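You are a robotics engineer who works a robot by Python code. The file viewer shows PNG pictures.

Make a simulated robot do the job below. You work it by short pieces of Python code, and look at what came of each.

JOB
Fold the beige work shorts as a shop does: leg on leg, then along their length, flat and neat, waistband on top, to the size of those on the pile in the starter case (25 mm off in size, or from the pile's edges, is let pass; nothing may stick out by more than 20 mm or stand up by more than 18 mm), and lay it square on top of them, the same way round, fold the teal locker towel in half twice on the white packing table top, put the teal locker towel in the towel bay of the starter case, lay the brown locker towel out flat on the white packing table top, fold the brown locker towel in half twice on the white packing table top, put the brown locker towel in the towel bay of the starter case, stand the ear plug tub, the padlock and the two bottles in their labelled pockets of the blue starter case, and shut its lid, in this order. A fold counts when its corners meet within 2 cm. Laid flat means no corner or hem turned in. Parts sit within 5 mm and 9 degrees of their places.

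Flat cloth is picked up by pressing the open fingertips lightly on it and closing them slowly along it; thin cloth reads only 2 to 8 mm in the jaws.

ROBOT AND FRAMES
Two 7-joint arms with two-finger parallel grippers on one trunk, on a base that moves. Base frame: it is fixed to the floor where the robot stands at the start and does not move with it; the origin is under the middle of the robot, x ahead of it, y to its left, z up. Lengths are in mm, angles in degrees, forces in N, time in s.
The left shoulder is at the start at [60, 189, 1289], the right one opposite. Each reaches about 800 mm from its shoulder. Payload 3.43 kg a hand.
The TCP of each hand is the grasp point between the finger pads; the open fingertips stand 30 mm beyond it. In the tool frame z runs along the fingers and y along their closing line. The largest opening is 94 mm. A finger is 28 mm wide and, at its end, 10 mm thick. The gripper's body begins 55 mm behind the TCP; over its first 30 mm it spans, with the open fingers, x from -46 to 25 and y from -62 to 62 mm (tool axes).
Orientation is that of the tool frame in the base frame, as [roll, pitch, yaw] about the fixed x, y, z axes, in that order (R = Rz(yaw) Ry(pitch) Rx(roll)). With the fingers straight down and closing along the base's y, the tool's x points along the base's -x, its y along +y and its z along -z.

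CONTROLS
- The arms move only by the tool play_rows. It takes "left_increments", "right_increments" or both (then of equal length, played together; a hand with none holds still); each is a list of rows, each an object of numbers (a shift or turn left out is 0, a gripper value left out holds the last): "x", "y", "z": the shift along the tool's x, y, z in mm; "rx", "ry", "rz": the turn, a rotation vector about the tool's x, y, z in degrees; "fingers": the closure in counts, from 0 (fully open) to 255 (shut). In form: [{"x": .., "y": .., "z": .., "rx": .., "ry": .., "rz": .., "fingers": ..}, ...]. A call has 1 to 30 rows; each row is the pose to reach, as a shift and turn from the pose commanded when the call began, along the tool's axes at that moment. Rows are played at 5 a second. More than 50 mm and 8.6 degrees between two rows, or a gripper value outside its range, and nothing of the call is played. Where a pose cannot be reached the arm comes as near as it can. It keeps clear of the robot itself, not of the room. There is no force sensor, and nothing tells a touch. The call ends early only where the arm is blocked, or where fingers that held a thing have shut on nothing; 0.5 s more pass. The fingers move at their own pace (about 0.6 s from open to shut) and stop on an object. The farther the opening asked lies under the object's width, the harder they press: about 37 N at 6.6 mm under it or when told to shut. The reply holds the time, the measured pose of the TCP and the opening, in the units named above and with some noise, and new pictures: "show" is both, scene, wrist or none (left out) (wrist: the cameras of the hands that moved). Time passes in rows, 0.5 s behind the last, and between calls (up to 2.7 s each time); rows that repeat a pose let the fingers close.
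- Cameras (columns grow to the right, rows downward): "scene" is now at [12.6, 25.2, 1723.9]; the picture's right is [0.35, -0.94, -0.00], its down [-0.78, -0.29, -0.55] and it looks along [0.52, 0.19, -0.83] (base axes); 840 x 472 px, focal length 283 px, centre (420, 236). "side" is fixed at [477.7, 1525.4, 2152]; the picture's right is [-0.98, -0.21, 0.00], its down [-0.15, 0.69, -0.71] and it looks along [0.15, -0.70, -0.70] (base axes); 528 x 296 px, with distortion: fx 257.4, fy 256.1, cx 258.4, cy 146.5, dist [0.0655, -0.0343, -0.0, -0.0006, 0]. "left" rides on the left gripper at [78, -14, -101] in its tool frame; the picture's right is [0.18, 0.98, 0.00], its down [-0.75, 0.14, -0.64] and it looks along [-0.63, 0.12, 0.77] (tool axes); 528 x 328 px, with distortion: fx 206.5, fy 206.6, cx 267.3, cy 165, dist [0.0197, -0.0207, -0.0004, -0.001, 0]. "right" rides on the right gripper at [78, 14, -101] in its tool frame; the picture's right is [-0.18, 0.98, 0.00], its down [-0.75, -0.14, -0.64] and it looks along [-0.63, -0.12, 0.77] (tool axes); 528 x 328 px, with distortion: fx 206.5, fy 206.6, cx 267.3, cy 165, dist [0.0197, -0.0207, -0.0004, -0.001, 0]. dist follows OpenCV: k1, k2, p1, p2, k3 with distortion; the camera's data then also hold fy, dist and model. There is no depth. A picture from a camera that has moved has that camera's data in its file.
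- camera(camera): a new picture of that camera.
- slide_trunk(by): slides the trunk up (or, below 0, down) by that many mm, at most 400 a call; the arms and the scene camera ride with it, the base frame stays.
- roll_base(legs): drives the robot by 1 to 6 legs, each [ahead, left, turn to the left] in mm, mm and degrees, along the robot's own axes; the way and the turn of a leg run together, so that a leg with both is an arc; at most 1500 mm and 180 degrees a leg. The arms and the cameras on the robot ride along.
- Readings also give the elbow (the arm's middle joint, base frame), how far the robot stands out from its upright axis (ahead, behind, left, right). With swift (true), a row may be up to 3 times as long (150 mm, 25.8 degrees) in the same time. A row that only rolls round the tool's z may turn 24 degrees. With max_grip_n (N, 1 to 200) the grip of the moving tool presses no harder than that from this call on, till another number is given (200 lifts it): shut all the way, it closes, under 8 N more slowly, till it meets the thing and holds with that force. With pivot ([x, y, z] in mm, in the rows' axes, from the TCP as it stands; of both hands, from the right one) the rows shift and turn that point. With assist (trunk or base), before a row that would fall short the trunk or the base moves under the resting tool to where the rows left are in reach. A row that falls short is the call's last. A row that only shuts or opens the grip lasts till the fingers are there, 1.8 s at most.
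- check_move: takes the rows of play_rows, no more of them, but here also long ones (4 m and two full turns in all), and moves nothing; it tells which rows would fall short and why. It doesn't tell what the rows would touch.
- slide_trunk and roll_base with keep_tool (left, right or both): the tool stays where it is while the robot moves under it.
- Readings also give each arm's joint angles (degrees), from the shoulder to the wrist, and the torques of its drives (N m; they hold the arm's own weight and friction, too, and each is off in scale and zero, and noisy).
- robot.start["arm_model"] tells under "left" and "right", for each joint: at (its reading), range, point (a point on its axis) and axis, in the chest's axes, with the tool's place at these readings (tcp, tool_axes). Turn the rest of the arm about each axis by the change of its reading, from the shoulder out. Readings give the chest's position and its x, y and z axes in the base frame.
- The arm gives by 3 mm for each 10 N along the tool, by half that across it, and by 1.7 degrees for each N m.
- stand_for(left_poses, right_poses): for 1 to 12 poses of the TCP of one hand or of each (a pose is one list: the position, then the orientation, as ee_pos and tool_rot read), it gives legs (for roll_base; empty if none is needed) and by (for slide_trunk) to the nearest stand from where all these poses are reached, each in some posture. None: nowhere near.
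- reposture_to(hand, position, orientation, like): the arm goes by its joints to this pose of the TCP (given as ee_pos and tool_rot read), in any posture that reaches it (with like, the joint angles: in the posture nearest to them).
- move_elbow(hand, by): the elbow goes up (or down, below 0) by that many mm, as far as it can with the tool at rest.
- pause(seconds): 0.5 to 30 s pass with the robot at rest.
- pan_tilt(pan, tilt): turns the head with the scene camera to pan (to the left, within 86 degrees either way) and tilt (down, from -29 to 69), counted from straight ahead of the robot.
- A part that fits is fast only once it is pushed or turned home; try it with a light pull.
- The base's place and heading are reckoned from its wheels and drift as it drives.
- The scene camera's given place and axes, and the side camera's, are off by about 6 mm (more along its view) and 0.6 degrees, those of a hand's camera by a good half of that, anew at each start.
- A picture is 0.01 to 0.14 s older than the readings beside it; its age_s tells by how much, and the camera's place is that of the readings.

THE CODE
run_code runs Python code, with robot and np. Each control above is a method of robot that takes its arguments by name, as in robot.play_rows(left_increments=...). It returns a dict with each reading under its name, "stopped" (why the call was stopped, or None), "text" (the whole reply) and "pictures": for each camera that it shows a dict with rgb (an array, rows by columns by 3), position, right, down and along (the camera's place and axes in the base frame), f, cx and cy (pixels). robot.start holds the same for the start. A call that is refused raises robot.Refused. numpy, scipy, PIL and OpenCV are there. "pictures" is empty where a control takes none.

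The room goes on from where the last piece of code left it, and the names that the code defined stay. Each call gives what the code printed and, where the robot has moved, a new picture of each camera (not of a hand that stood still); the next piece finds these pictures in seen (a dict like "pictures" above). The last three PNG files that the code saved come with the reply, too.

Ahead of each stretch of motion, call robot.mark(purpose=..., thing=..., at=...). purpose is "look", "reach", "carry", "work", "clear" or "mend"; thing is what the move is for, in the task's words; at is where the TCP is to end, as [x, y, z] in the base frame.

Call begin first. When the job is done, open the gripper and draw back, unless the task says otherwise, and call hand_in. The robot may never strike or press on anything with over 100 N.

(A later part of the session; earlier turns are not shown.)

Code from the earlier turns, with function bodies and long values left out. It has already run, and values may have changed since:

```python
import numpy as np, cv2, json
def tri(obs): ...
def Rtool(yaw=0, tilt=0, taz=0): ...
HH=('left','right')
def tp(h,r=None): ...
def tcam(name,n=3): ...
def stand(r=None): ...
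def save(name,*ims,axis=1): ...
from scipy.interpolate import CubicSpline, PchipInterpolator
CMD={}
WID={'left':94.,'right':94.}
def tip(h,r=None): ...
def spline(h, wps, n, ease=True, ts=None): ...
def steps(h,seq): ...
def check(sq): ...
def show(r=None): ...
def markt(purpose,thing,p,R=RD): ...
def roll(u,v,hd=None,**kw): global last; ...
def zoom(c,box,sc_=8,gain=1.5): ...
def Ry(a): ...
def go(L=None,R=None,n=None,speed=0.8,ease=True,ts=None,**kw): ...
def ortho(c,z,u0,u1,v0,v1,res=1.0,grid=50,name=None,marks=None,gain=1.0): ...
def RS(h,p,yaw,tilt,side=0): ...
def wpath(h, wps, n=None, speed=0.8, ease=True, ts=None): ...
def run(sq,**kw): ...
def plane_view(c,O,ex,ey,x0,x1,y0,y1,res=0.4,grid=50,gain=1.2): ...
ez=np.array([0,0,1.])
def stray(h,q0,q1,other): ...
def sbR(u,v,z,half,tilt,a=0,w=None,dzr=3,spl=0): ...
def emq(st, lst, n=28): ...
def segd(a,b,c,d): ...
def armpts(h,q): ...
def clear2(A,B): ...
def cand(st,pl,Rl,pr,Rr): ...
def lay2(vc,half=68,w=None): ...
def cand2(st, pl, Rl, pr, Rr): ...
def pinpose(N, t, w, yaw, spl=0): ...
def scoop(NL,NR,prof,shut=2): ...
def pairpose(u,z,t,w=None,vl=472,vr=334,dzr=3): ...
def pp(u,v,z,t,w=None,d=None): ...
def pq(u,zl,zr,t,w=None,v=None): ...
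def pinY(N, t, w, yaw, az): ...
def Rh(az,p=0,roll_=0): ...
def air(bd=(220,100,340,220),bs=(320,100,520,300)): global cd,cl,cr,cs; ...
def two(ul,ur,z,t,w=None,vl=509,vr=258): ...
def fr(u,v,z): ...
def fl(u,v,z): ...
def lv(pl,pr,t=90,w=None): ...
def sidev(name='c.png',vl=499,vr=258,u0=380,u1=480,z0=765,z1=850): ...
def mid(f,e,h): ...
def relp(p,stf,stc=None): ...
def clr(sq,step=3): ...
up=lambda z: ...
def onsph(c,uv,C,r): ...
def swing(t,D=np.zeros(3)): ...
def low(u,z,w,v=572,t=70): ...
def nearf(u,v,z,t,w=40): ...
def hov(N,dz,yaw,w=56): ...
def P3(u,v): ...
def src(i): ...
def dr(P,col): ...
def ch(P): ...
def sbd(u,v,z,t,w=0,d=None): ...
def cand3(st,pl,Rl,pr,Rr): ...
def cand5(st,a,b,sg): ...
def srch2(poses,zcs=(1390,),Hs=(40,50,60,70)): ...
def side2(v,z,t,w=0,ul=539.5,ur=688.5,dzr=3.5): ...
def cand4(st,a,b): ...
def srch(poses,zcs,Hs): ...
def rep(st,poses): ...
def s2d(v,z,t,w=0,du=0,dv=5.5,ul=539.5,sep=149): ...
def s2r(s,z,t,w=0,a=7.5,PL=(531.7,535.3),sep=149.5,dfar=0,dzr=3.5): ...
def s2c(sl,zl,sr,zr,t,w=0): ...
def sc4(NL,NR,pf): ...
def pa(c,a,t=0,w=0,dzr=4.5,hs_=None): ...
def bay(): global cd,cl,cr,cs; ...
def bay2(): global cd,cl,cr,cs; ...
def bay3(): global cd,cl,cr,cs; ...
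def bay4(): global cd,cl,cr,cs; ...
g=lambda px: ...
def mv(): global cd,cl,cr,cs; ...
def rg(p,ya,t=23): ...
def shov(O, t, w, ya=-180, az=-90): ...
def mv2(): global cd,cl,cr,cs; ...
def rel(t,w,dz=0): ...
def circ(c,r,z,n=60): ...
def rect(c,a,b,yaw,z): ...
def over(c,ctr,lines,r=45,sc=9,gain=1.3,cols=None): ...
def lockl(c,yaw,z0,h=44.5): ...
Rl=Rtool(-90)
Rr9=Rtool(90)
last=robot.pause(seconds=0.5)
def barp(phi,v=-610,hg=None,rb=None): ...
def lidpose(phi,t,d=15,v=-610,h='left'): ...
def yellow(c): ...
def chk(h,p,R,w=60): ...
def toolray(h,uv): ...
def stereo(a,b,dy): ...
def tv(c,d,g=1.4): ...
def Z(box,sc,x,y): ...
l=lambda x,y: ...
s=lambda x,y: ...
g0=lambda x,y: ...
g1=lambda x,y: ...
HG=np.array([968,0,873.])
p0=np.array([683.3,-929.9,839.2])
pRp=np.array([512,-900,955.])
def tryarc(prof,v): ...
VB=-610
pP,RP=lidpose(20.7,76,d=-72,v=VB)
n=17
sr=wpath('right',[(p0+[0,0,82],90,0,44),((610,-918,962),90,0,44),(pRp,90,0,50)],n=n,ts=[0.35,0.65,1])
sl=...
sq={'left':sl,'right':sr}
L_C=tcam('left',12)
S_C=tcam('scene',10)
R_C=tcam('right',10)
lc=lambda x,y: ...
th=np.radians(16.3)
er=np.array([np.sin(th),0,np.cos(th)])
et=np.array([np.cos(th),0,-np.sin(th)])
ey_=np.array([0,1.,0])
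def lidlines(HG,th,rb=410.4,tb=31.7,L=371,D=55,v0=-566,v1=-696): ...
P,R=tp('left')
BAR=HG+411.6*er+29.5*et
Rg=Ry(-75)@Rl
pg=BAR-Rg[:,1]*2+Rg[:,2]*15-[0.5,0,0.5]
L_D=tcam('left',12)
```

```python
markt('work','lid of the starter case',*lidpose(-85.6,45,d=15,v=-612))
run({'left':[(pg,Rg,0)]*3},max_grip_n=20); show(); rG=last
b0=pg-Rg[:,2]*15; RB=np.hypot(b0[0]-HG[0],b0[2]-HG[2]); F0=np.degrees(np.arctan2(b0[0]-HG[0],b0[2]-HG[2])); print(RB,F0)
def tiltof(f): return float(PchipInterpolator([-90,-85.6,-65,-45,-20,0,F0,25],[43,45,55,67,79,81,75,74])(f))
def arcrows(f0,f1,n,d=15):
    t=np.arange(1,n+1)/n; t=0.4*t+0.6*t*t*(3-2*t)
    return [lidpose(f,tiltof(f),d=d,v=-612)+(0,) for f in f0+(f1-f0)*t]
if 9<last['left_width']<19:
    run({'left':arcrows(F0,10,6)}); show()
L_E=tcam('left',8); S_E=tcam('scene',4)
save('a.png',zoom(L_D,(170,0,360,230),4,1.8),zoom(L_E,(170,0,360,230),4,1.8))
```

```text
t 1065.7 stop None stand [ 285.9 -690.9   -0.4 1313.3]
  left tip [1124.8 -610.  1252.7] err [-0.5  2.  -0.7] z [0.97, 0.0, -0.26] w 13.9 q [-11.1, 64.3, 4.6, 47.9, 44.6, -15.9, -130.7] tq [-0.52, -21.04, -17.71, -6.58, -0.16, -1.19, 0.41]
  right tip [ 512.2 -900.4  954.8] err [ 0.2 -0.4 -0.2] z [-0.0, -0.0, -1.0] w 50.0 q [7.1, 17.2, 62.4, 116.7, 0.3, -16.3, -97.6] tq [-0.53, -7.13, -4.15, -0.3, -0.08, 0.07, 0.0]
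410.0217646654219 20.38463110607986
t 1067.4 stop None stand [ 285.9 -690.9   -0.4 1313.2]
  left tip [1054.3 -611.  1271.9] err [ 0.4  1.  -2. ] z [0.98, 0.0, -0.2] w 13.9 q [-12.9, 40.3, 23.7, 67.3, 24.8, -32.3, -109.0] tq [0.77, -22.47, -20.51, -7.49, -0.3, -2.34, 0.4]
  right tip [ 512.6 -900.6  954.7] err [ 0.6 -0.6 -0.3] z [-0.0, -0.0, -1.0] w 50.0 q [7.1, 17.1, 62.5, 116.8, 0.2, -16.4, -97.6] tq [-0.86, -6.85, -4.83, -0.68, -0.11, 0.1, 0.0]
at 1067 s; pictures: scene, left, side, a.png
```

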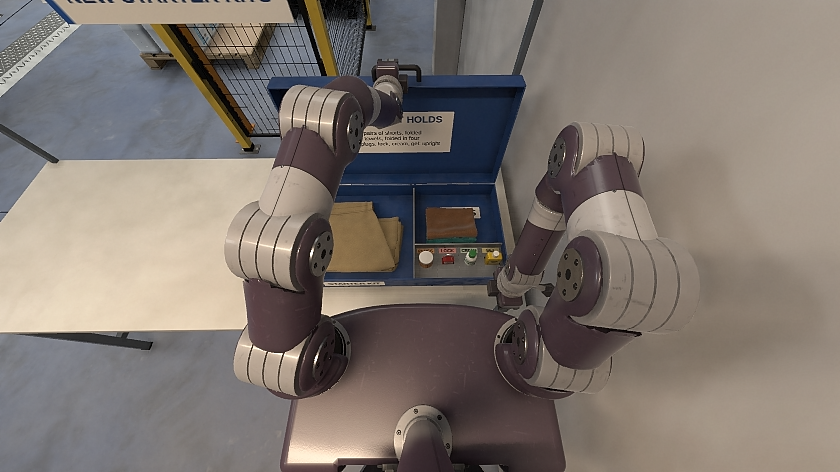

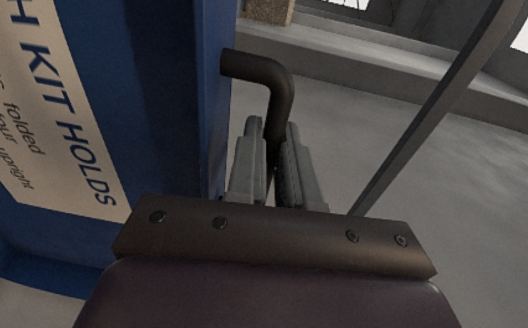

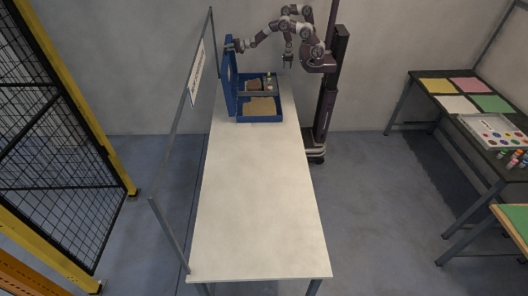

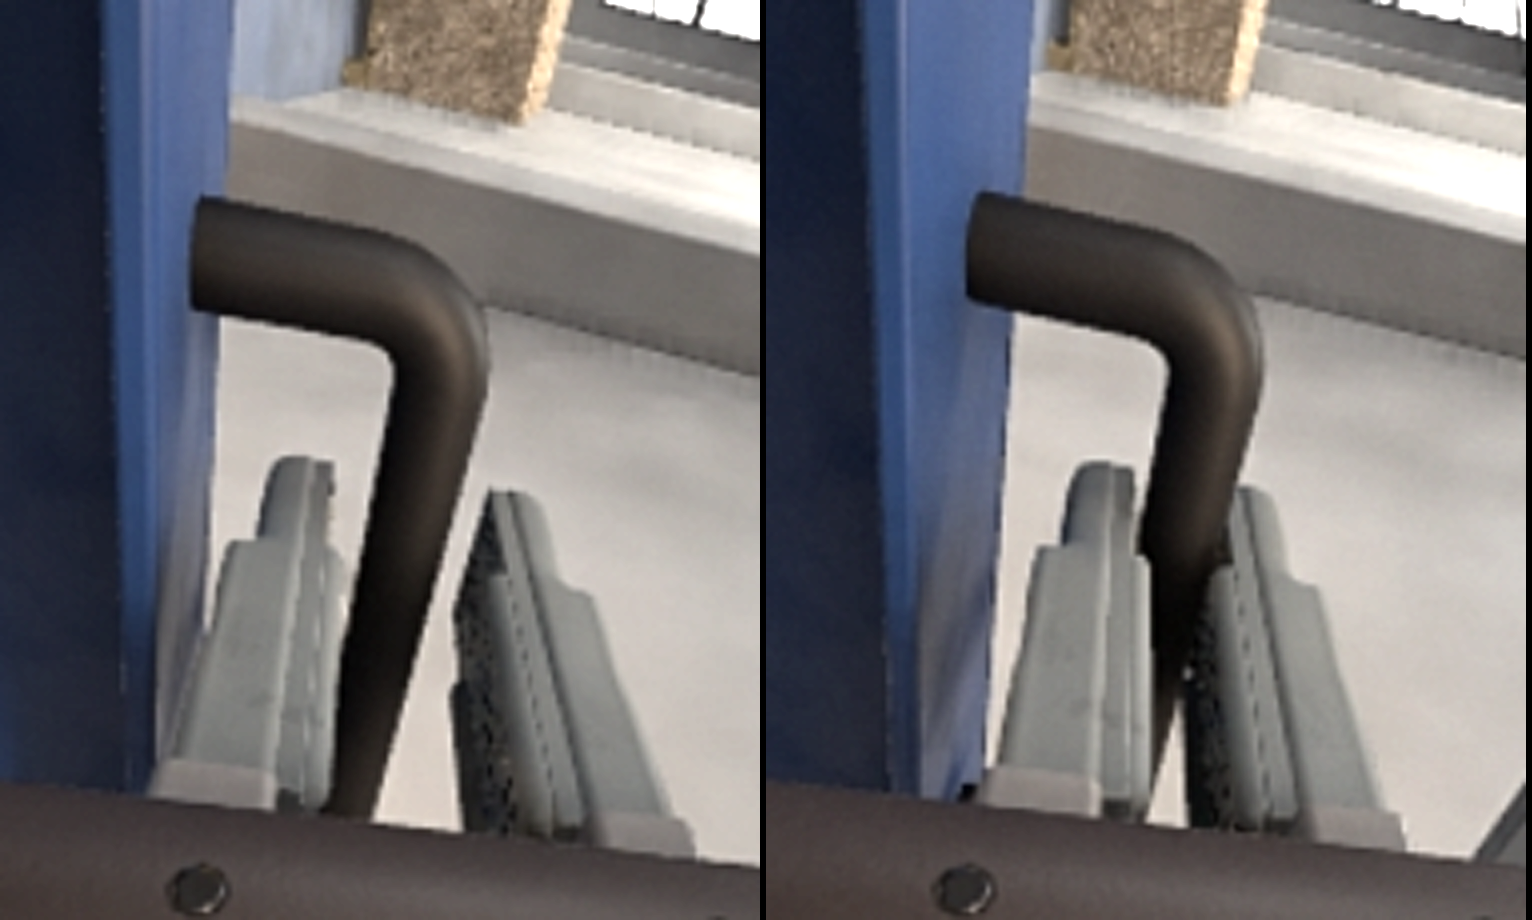

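```python
def barnow(r=None,d=15): P,R=tp('left',r); return tip('left',r)-R[:,2]*d
BP=[barnow(rG),barnow()]
HG=np.array([973,0,873.]); RB=np.hypot(BP[1][0]-HG[0],BP[1][2]-HG[2])-0.7; f1=np.degrees(np.arctan2(BP[1][0]-HG[0],BP[1][2]-HG[2])); print(BP,RB,f1)
run({'left':arcrows(f1,-9,8)}); show(); BP.append(barnow()); print([np.hypot(b[0]-HG[0],b[2]-HG[2]) for b in BP])
L_F=tcam('left',8)
save('a.png',zoom(L_E,(170,0,360,230),4,1.8),zoom(L_F,(170,0,360,230),4,1.8))
```

```text
[array([1110.4, -610. , 1256.7]), array([1039.6, -611. , 1274.8])] 406.61683788855333 9.410564103164273
t 1069.4 stop None stand [ 285.9 -690.9   -0.4 1313.4]
  left tip [ 924.7 -611.7 1272.7] err [0.5 0.3 0.6] z [0.99, 0.0, -0.16] w 13.9 q [-17.6, 16.7, 38.4, 95.0, 22.3, -52.9, -101.4] tq [1.98, -13.48, -15.51, -4.81, 0.48, -1.82, 0.3]
  right tip [ 512.6 -901.2  954.5] err [ 0.6 -1.2 -0.5] z [-0.0, -0.0, -1.0] w 50.0 q [7.1, 17.2, 62.4, 116.7, 0.3, -16.3, -97.6] tq [-0.68, -7.36, -4.13, -0.31, -0.05, 0.09, 0.04]
[np.float64(407.5168971327397), np.float64(407.3168378885533), np.float64(406.9719142778555)]
at 1069 s; pictures: scene, left, side, a.png
```

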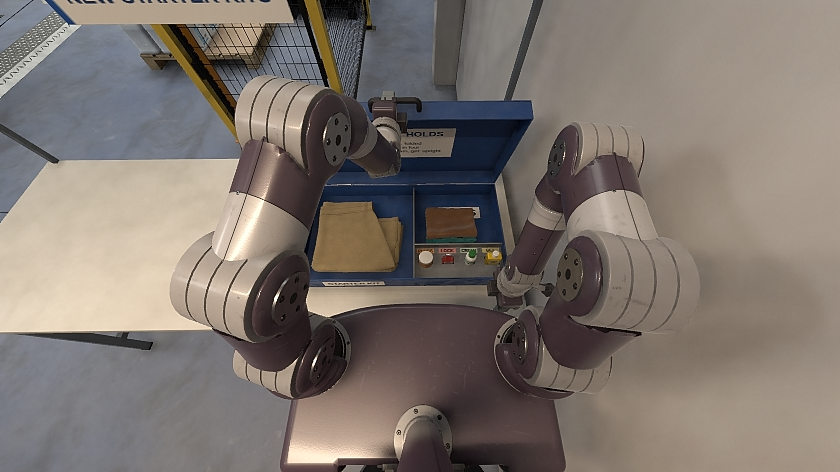

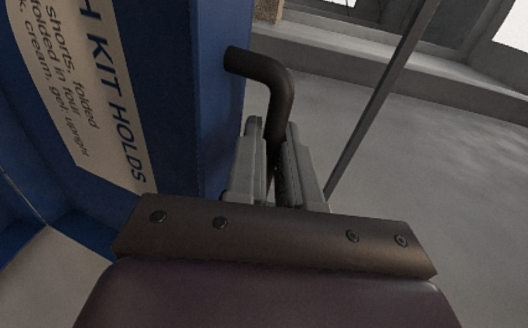

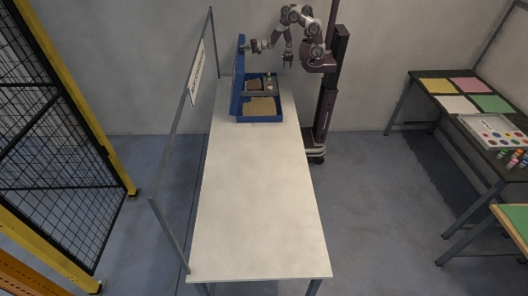

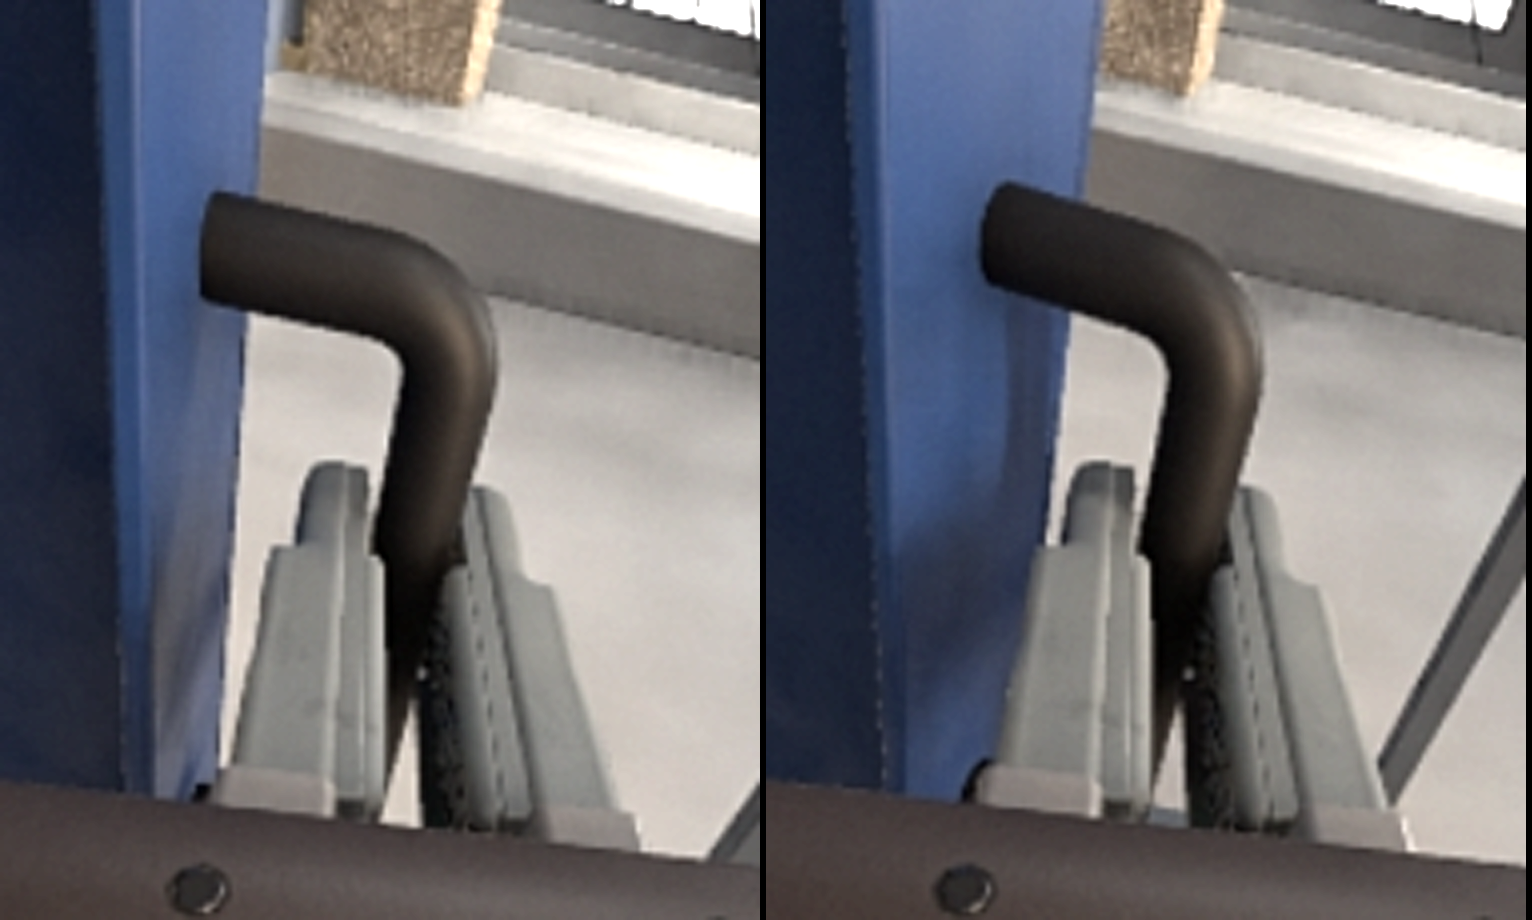

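```python
S_F=tcam('scene',12); st=stand(); T0=tip('left')
roll(st[0]-135,st[1],st[2],keep_tool='left'); WID['left']=0; show(); print(tip('left')-T0)
L_G=tcam('left',8); S_G2=tcam('scene',8)
save('a.png',zoom(L_F,(170,0,360,230),4,1.8),zoom(L_G,(170,0,360,230),4,1.8))
save('b.png',ortho(S_F,835,570,980,-1000,-260,0.45,100,gain=1.4))
b=barnow(); f1=np.degrees(np.arctan2(b[0]-HG[0],b[2]-HG[2])); print(b,f1,np.hypot(b[0]-HG[0],b[2]-HG[2]))
print(check({'left':arcrows(f1,-86.5,20)}))
```

```text
t 1072.6 stop None stand [ 147.  -692.5   -0.2 1313.3]
  left tip [ 922.9 -612.2 1271.3] err [0. 0. 0.] z [0.99, 0.0, -0.17] w 13.9 q [-12.7, 41.9, 24.0, 65.8, 23.1, -34.3, -107.5] tq [1.94, -21.43, -19.12, -7.18, -0.2, -2.32, 0.46]
  right tip [ 376.3 -901.7  954.7] err [0. 0. 0.] z [-0.0, -0.0, -1.0] w 50.0 q [7.1, 17.1, 62.4, 116.7, 0.3, -16.3, -97.6] tq [-0.65, -7.07, -4.09, -0.29, -0.11, 0.14, -0.01]
[-1.9 -0.5 -1.4]
[ 908.1 -612.2 1273.8] -9.200861155687537 406.04859715583984
every row is in reach
at 1073 s; pictures: scene, right, side, a.png, b.png
```

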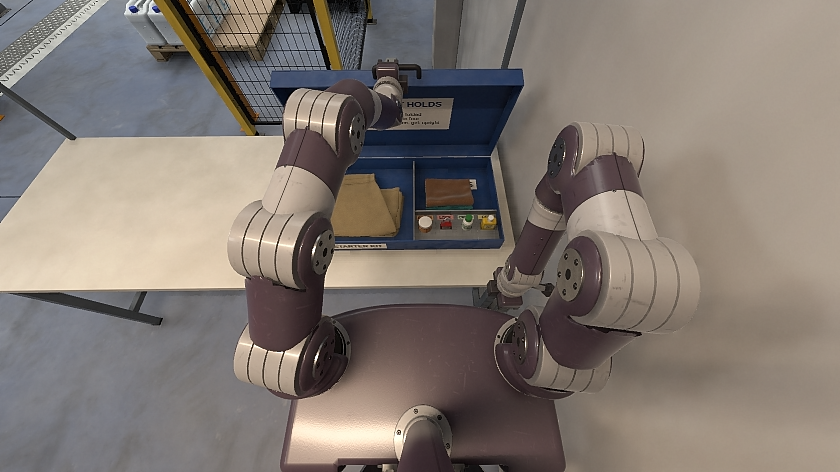

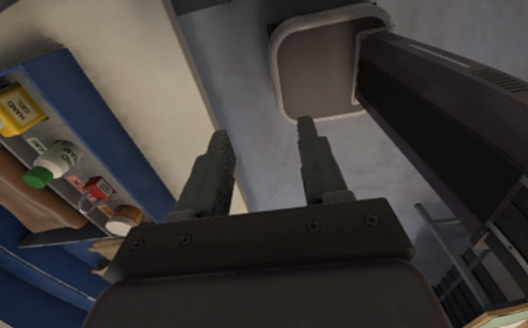

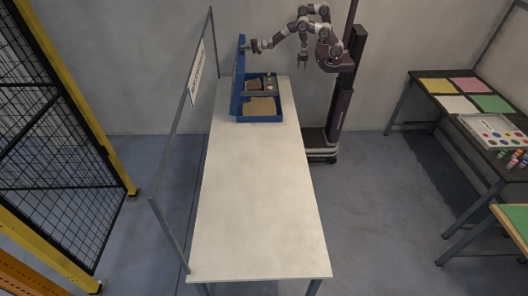

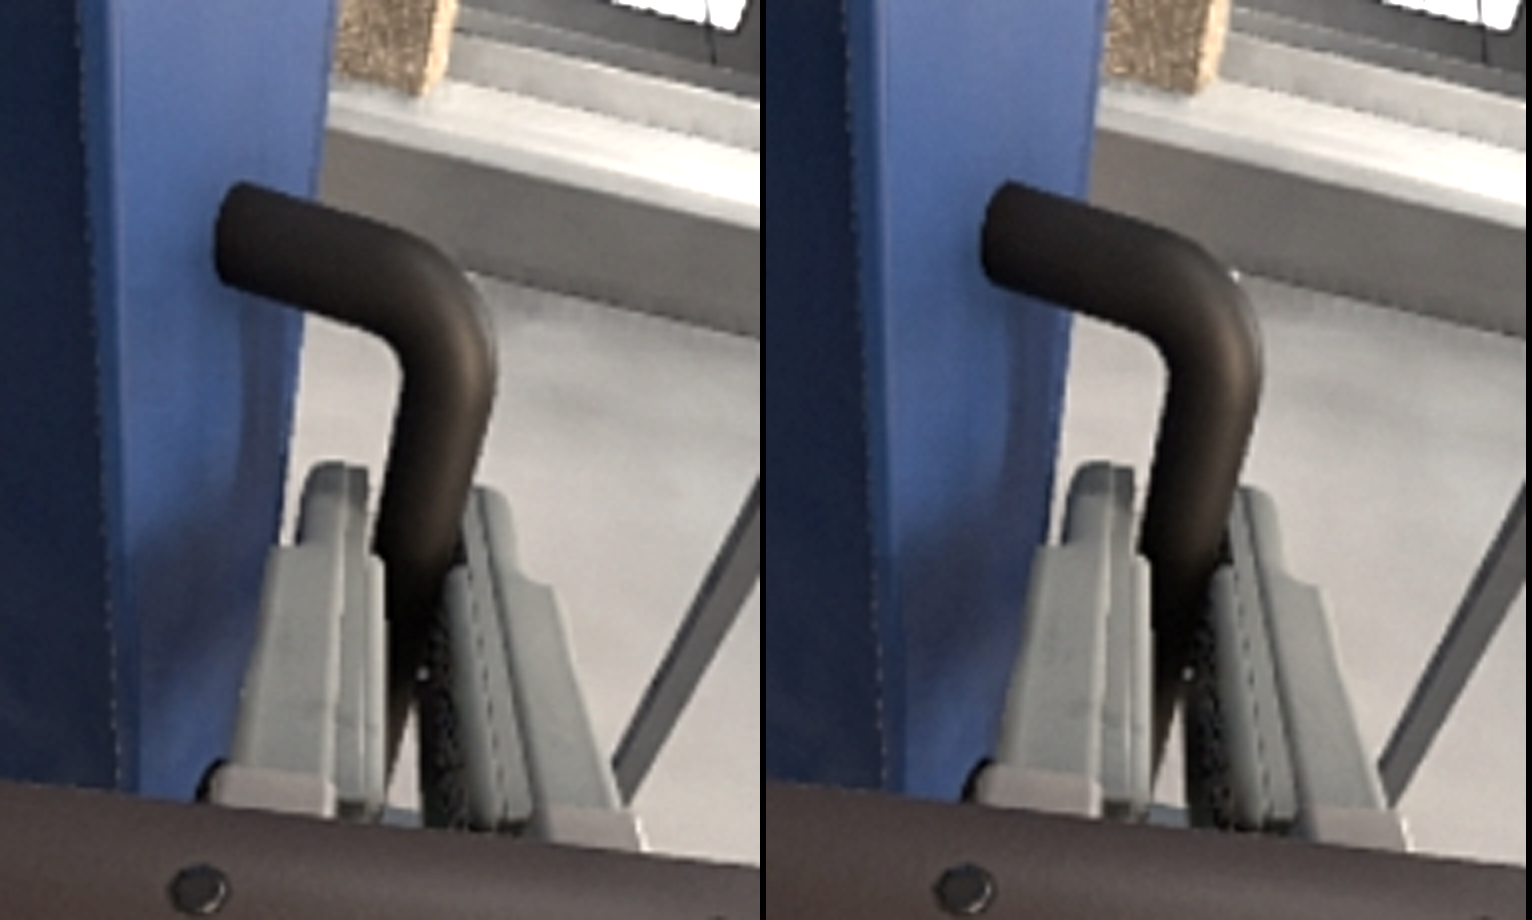

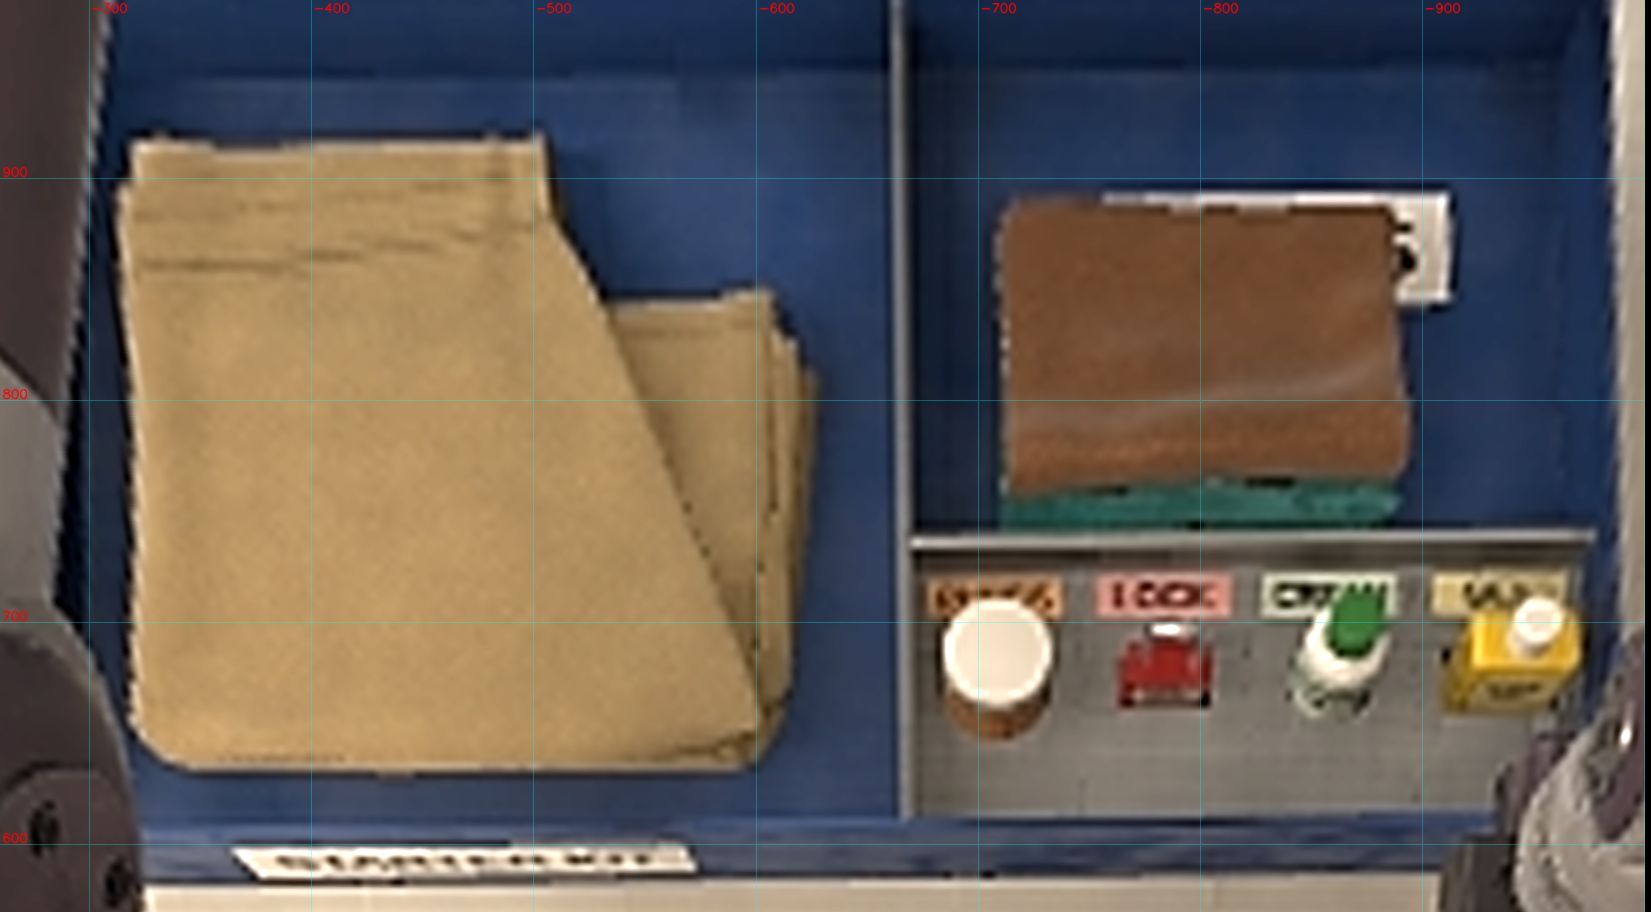

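```python
HG=np.array([971.5,0,871.0]); RB=406.6
f1=np.degrees(np.arctan2(b[0]-HG[0],b[2]-HG[2])); print(f1,np.hypot(b[0]-HG[0],b[2]-HG[2]))
run({'left':arcrows(f1,-48,12)}); show(); b=barnow(); print(b,np.hypot(b[0]-HG[0],b[2]-HG[2]))
L_H=tcam('left',8)
save('a.png',zoom(L_G,(170,0,360,230),4,1.8),zoom(L_H,(170,0,360,230),4,1.8))
```

```text
-8.947883554298361 407.7869957005802
t 1075.3 stop None stand [ 147.2 -692.4   -0.2 1313.2]
  left tip [ 681.8 -613.2 1139. ] err [-1.1 -1.2  2.2] z [0.91, -0.0, -0.41] w 13.9 q [-23.1, 17.3, 48.8, 105.9, 24.8, -58.9, -93.5] tq [1.66, -10.55, -11.84, -1.95, 0.37, -1.2, -0.05]
  right tip [ 376.  -901.8  954.7] err [-0.2 -0.2  0. ] z [-0.0, -0.0, -1.0] w 50.0 q [7.1, 17.3, 62.3, 116.5, 0.3, -16.0, -97.6] tq [-0.73, -7.43, -4.4, -0.02, -0.2, 0.07, -0.04]
[ 668.1 -613.2 1145.1] 408.8923367276298
at 1075 s; pictures: scene, left, side, a.png
```

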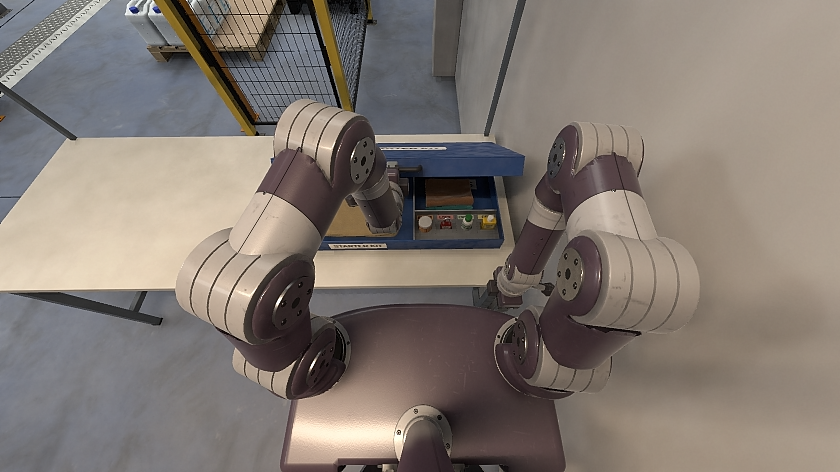

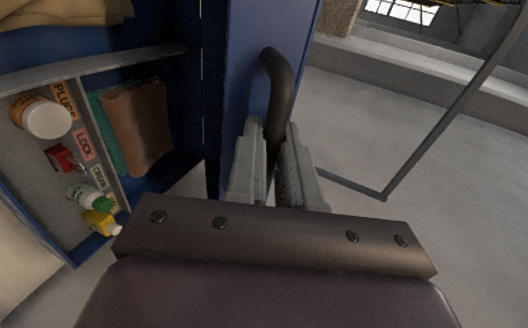

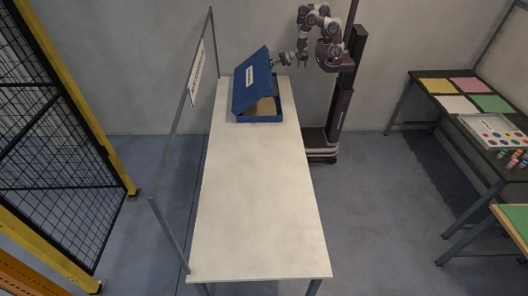

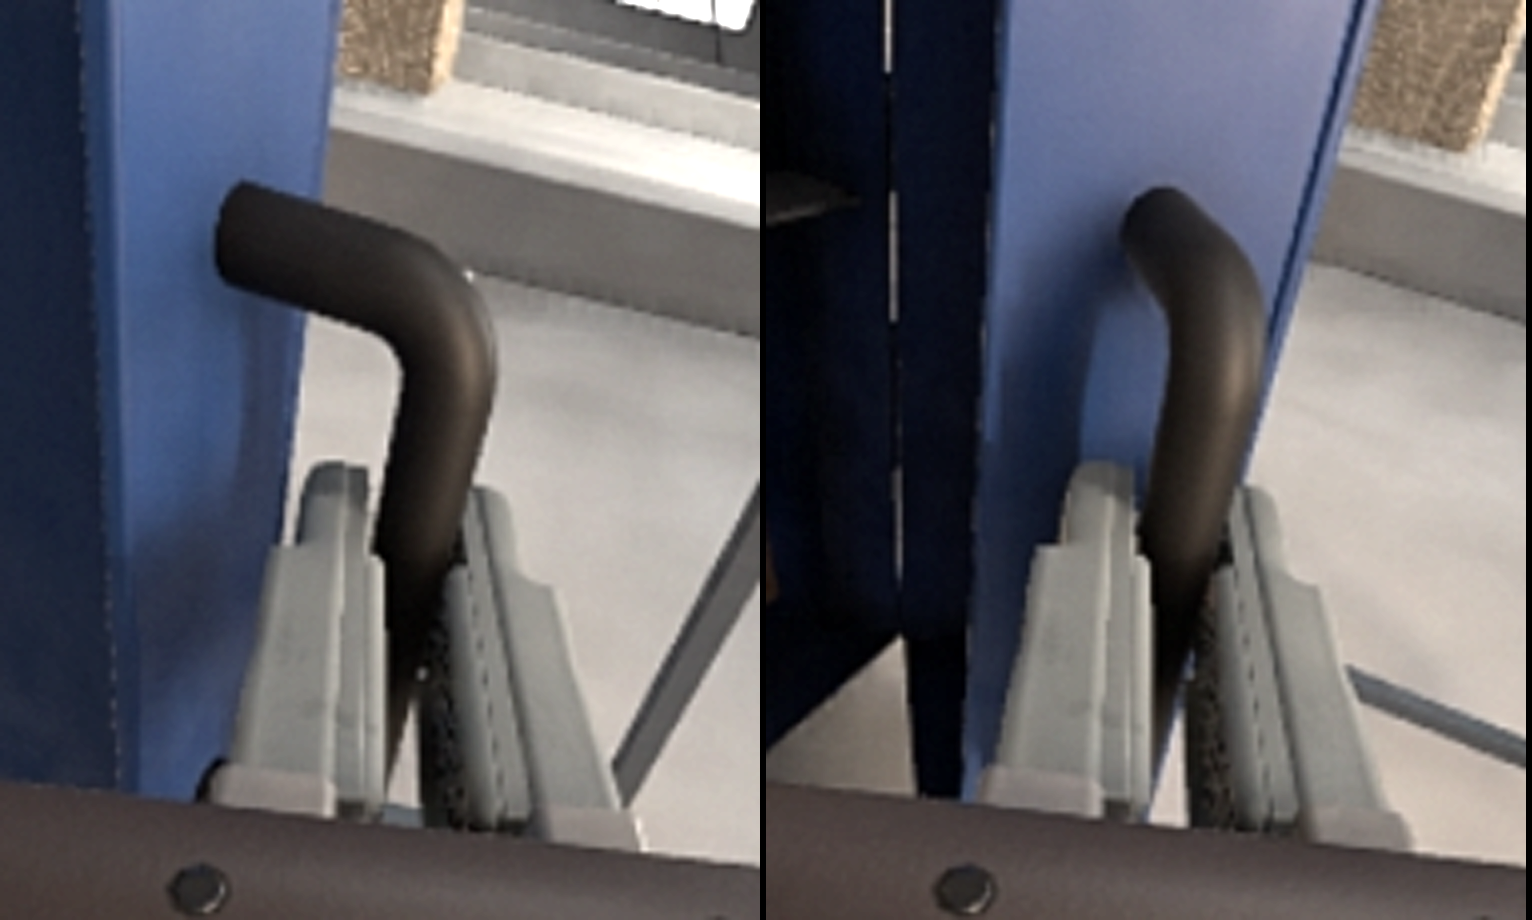

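```python
RB=407.2
run({'left':arcrows(-48,-83.5,12)}); show(); r1=last; e0=tip('left')[2]-CMD['left'][0][2]; print(barnow(),e0)
L_I=tcam('left',8); R_I=tcam('right',8)
save('a.png',zoom(L_I,(100,0,360,230),4,1.8),zoom(R_I,(0,30,200,280),3.6,2))
```

```text
t 1078.2 stop None stand [ 147.3 -692.4   -0.2 1313.2]
  left tip [ 577.5 -612.8  907.1] err [-0.2 -0.8  0.4] z [0.72, -0.01, -0.69] w 13.9 q [-28.8, 48.3, 58.6, 88.0, 23.4, -59.9, -80.8] tq [1.26, -12.07, -8.96, -0.52, 0.85, -1.43, -0.62]
  right tip [ 376.1 -901.4  954.8] err [-0.2  0.2  0.1] z [-0.0, -0.0, -1.0] w 50.0 q [7.1, 17.3, 62.3, 116.5, 0.3, -16.0, -97.6] tq [-0.87, -6.91, -3.78, -0.12, -0.16, 0.17, 0.0]
[ 566.6 -612.7  917.5] 0.4408360313478852
at 1078 s; pictures: scene, left, side, a.png
```

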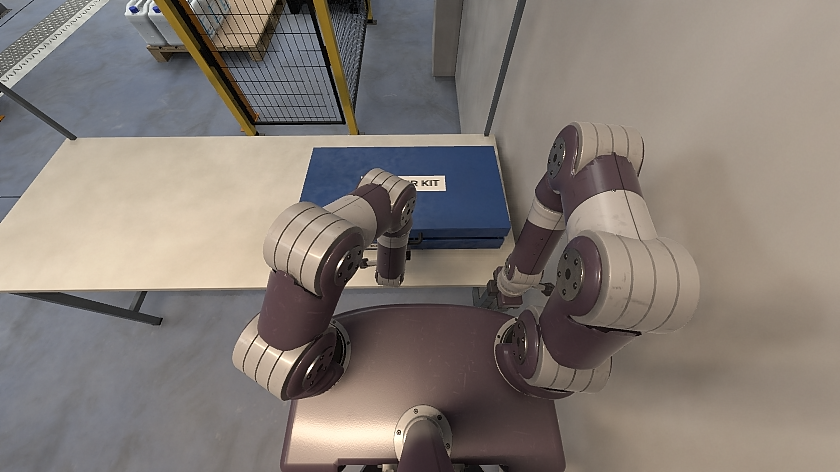

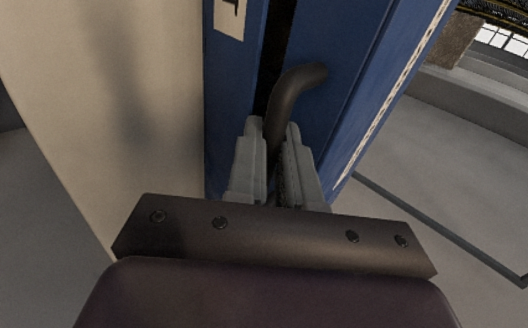

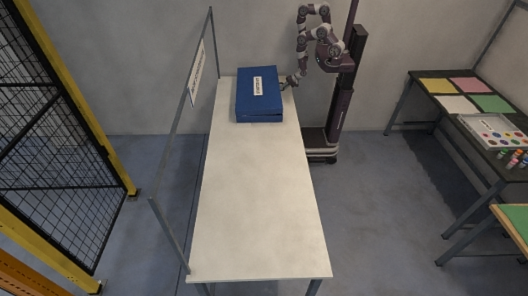

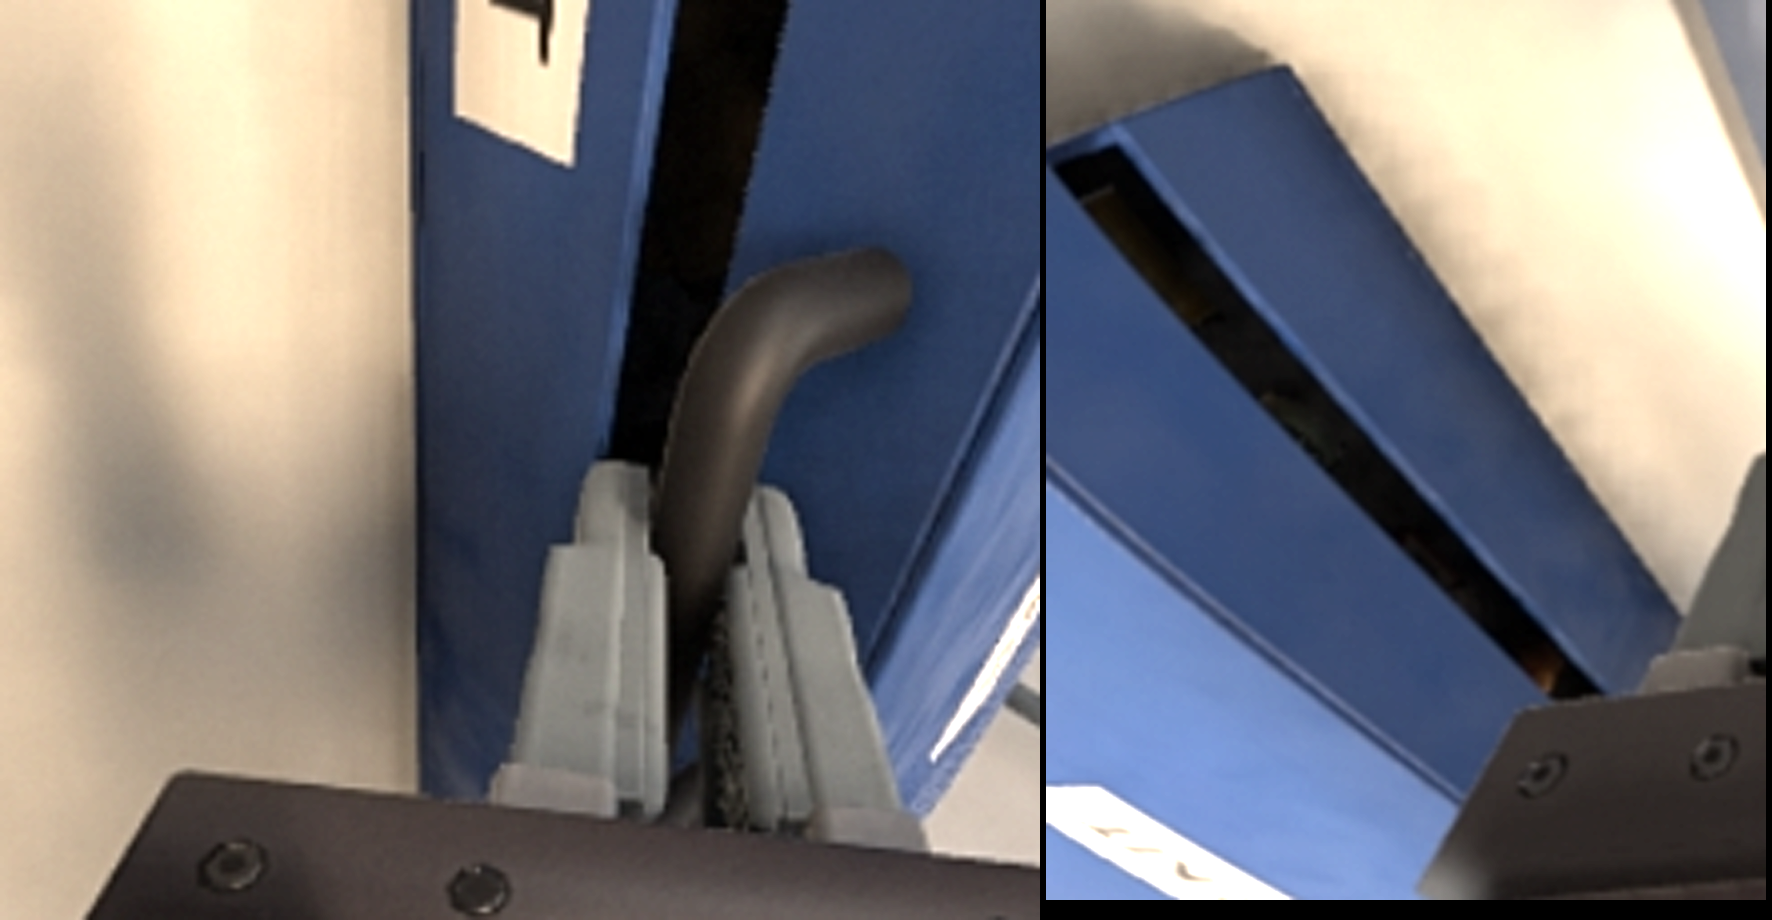

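```python
def fv(c,u,v0,v1,g=2.0): return plane_view(c,np.array([u,0,0.]),-ey_,ez,v0,v1,790,960,0.25,10,g)
save('a.png',fv(L_I,601,500,660),fv(R_I,607,720,980))
```

```text
at 1078 s; pictures: a.png
```

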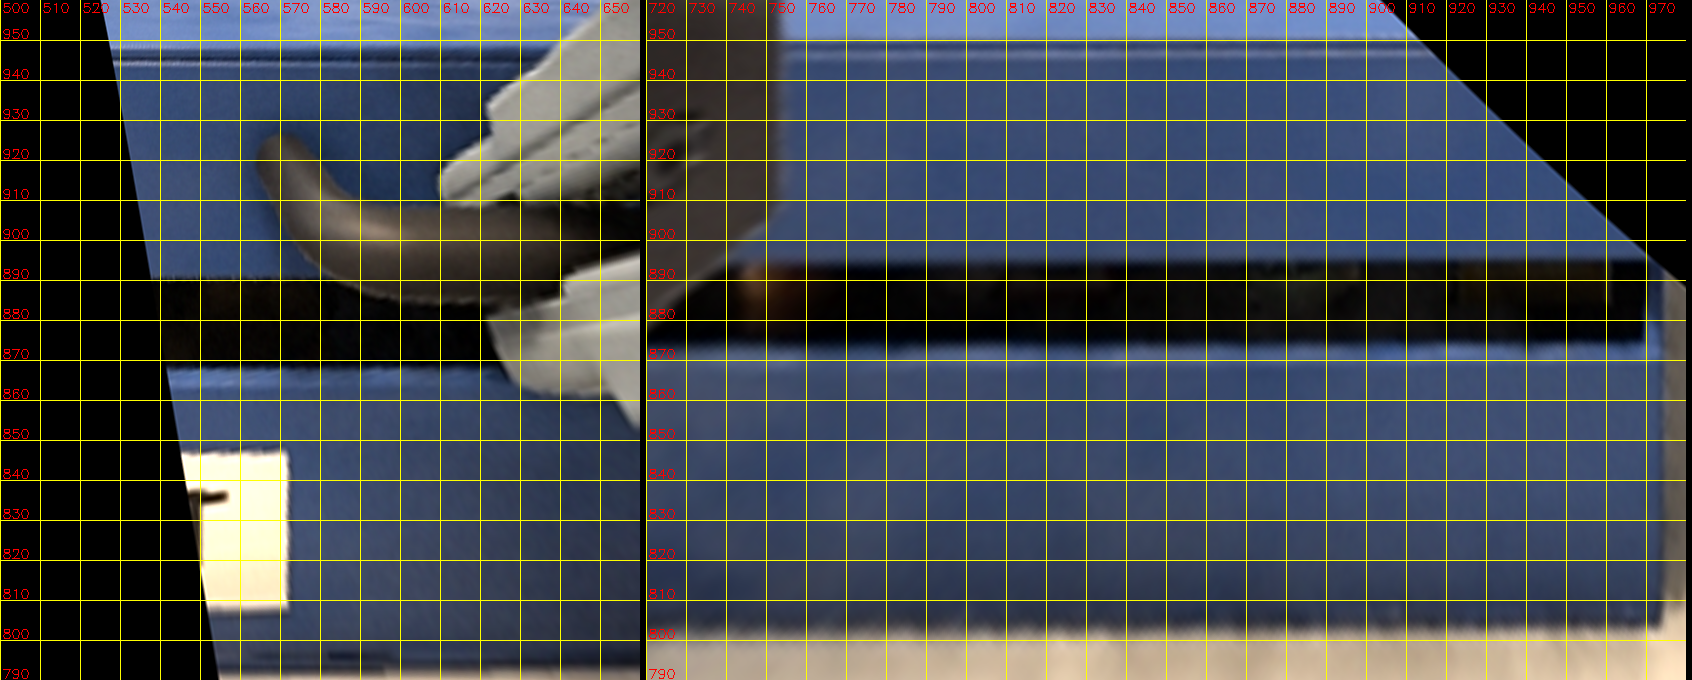

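```python
run({'left':arcrows(-83.5,-86.8,5)}); e=tip('left')[2]-CMD['left'][0][2]; print(barnow(),e,last['left_joint torques'])
f=-86.8
while e-e0<1.5 and f>-88.3:
    f-=0.4; run({'left':arcrows(f+0.4,f,1)}); e=tip('left')[2]-CMD['left'][0][2]; print(f,barnow(),e,last['left_joint torques'])
FE=f; show()
L_J=tcam('left',8); R_J=tcam('right',8)
save('a.png',fv(L_J,601,500,660),fv(R_J,607,720,980))
```

```text
[ 564.4 -612.7  893.5] -0.09591516935563504 [1.46, -13.31, -8.58, 0.28, 0.99, -1.51, -0.39]
-87.2 [ 564.3 -612.6  891.7] 0.9285893217790999 [1.09, -11.36, -7.99, -0.09, 1.13, -1.22, -0.37]
-87.60000000000001 [ 564.3 -612.6  891.6] 3.6643486204261535 [0.72, -9.31, -4.82, 0.73, 0.27, -0.09, -0.38]
t 1080.4 stop None stand [ 147.2 -692.4   -0.2 1313.7]
  left tip [ 574.8 -612.7  880.9] err [-0.3 -0.7  3.7] z [0.7, -0.0, -0.71] w 13.9 q [-28.4, 53.5, 57.7, 83.7, 22.9, -58.1, -80.7] tq [0.72, -9.31, -4.82, 0.73, 0.27, -0.09, -0.38]
  right tip [ 375.  -901.6  954.9] err [-1.2  0.   0.2] z [-0.0, -0.0, -1.0] w 50.0 q [7.1, 17.4, 62.3, 116.5, 0.3, -16.1, -97.6] tq [-1.38, -6.38, -3.9, -0.32, -0.08, -0.1, -0.03]
at 1080 s; pictures: scene, left, side, a.png
```

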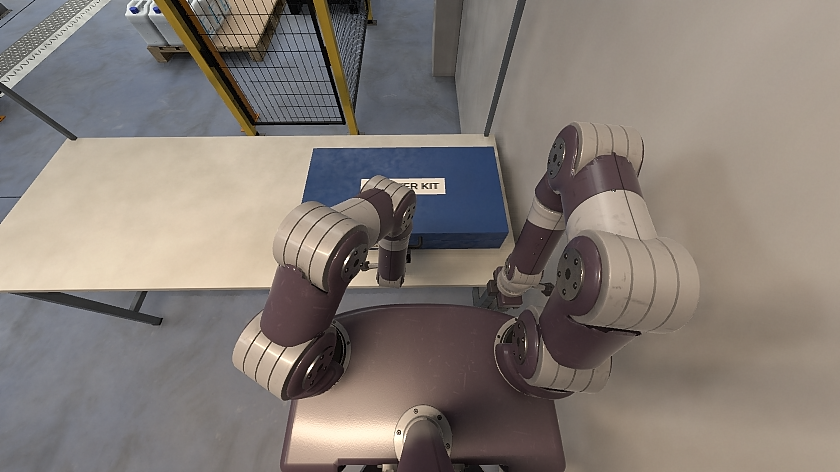

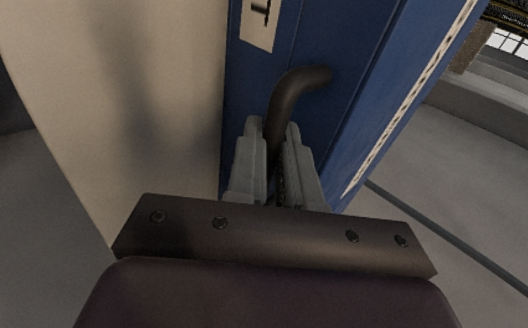

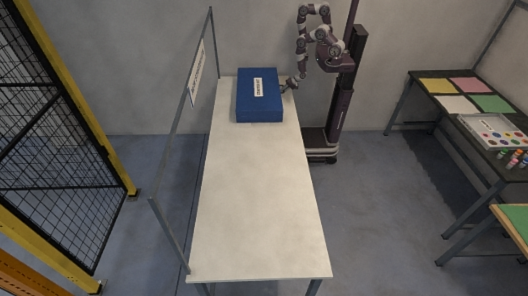

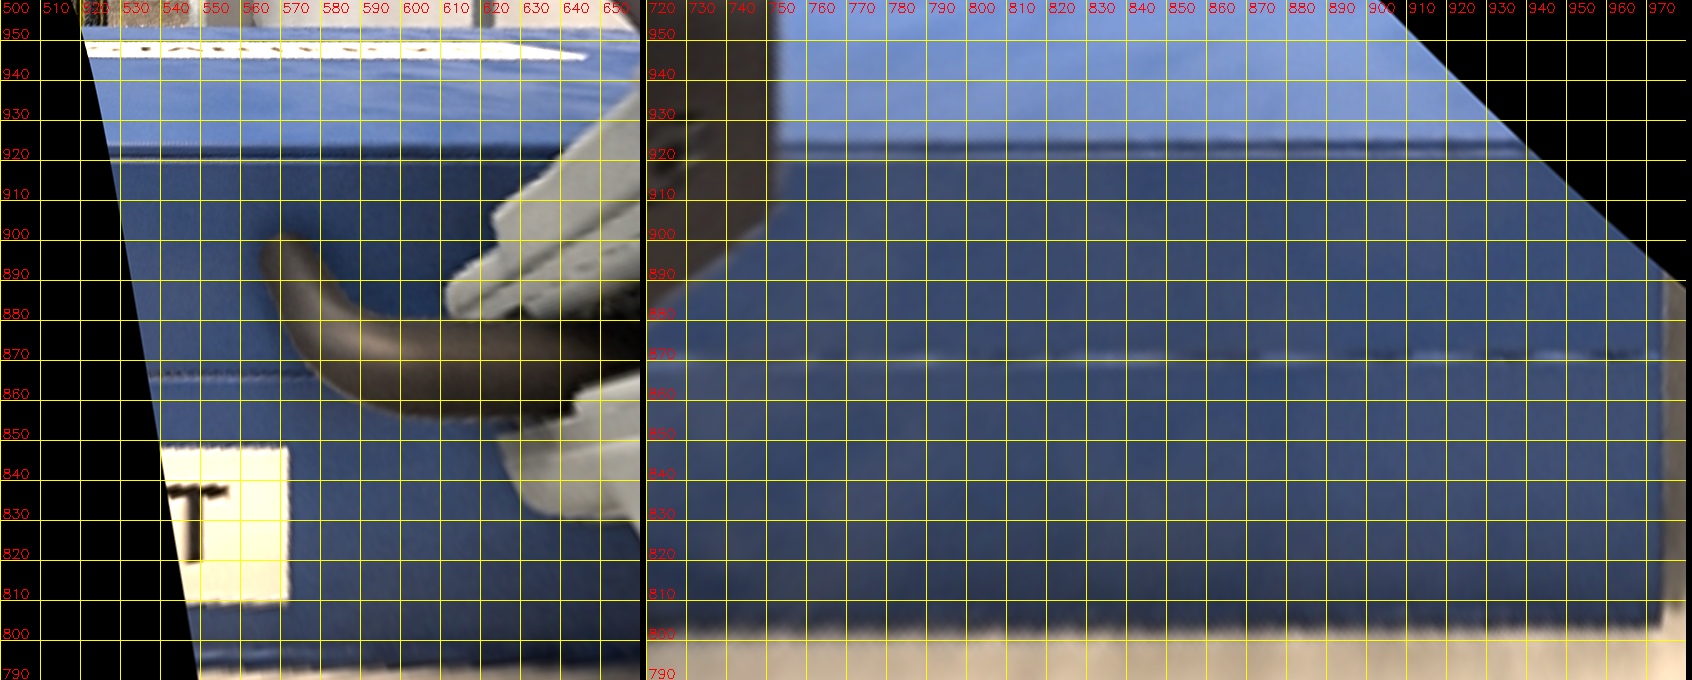

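```python
pE,RE=lidpose(-87.2,tiltof(-87.2),d=15,v=-612)
pF=np.array([500,-540,1005.]); RF=RS('left',pF,-90,18)
s0=[(pE,RE,24),(pE,RE,28)]
CM0=dict(CMD); W0=dict(WID); CMD['left']=(pE,RE); WID['left']=28
s1=spline('left',[(pE-RE[:,2]*40,Ry(-41)@Rl,28),(pF,RF,70)],10,True,[0.33,1])
CMD.update(CM0); WID.update(W0)
sq={'left':s0+s1}; print(steps('left',sq['left']),check(sq)[:200])
markt('clear','lid of the starter case',pF,RF)
run(sq); show()
S_Z=tcam('scene',8); L_Z=tcam('left',8); R_Z=tcam('right',8); D_Z=tcam('side',8)
save('a.png',fv(R_Z,607,560,980),zoom(D_Z,(215,50,325,140),7,1.3))
save('b.png',zoom(S_Z,(270,120,550,310),5,1.2))
```

```text
0.5097350274013754 every row is in reach
t 1084.0 stop None stand [ 147.2 -692.4   -0.2 1313.3]
  left tip [ 500.  -540.8 1004.7] err [-0.  -0.8 -0.3] z [0.31, -0.04, -0.95] w 69.7 q [-7.9, 17.2, 47.8, 119.8, 1.2, -23.1, -83.0] tq [-0.56, -8.15, -8.45, 0.19, 0.01, -0.33, 0.02]
  right tip [ 376.4 -901.1  954.9] err [0.1 0.5 0.2] z [-0.0, -0.0, -1.0] w 50.0 q [7.1, 17.3, 62.3, 116.5, 0.3, -16.0, -97.6] tq [-0.46, -6.98, -4.14, -0.34, -0.15, 0.08, 0.05]
at 1084 s; pictures: scene, left, side, b.png
```

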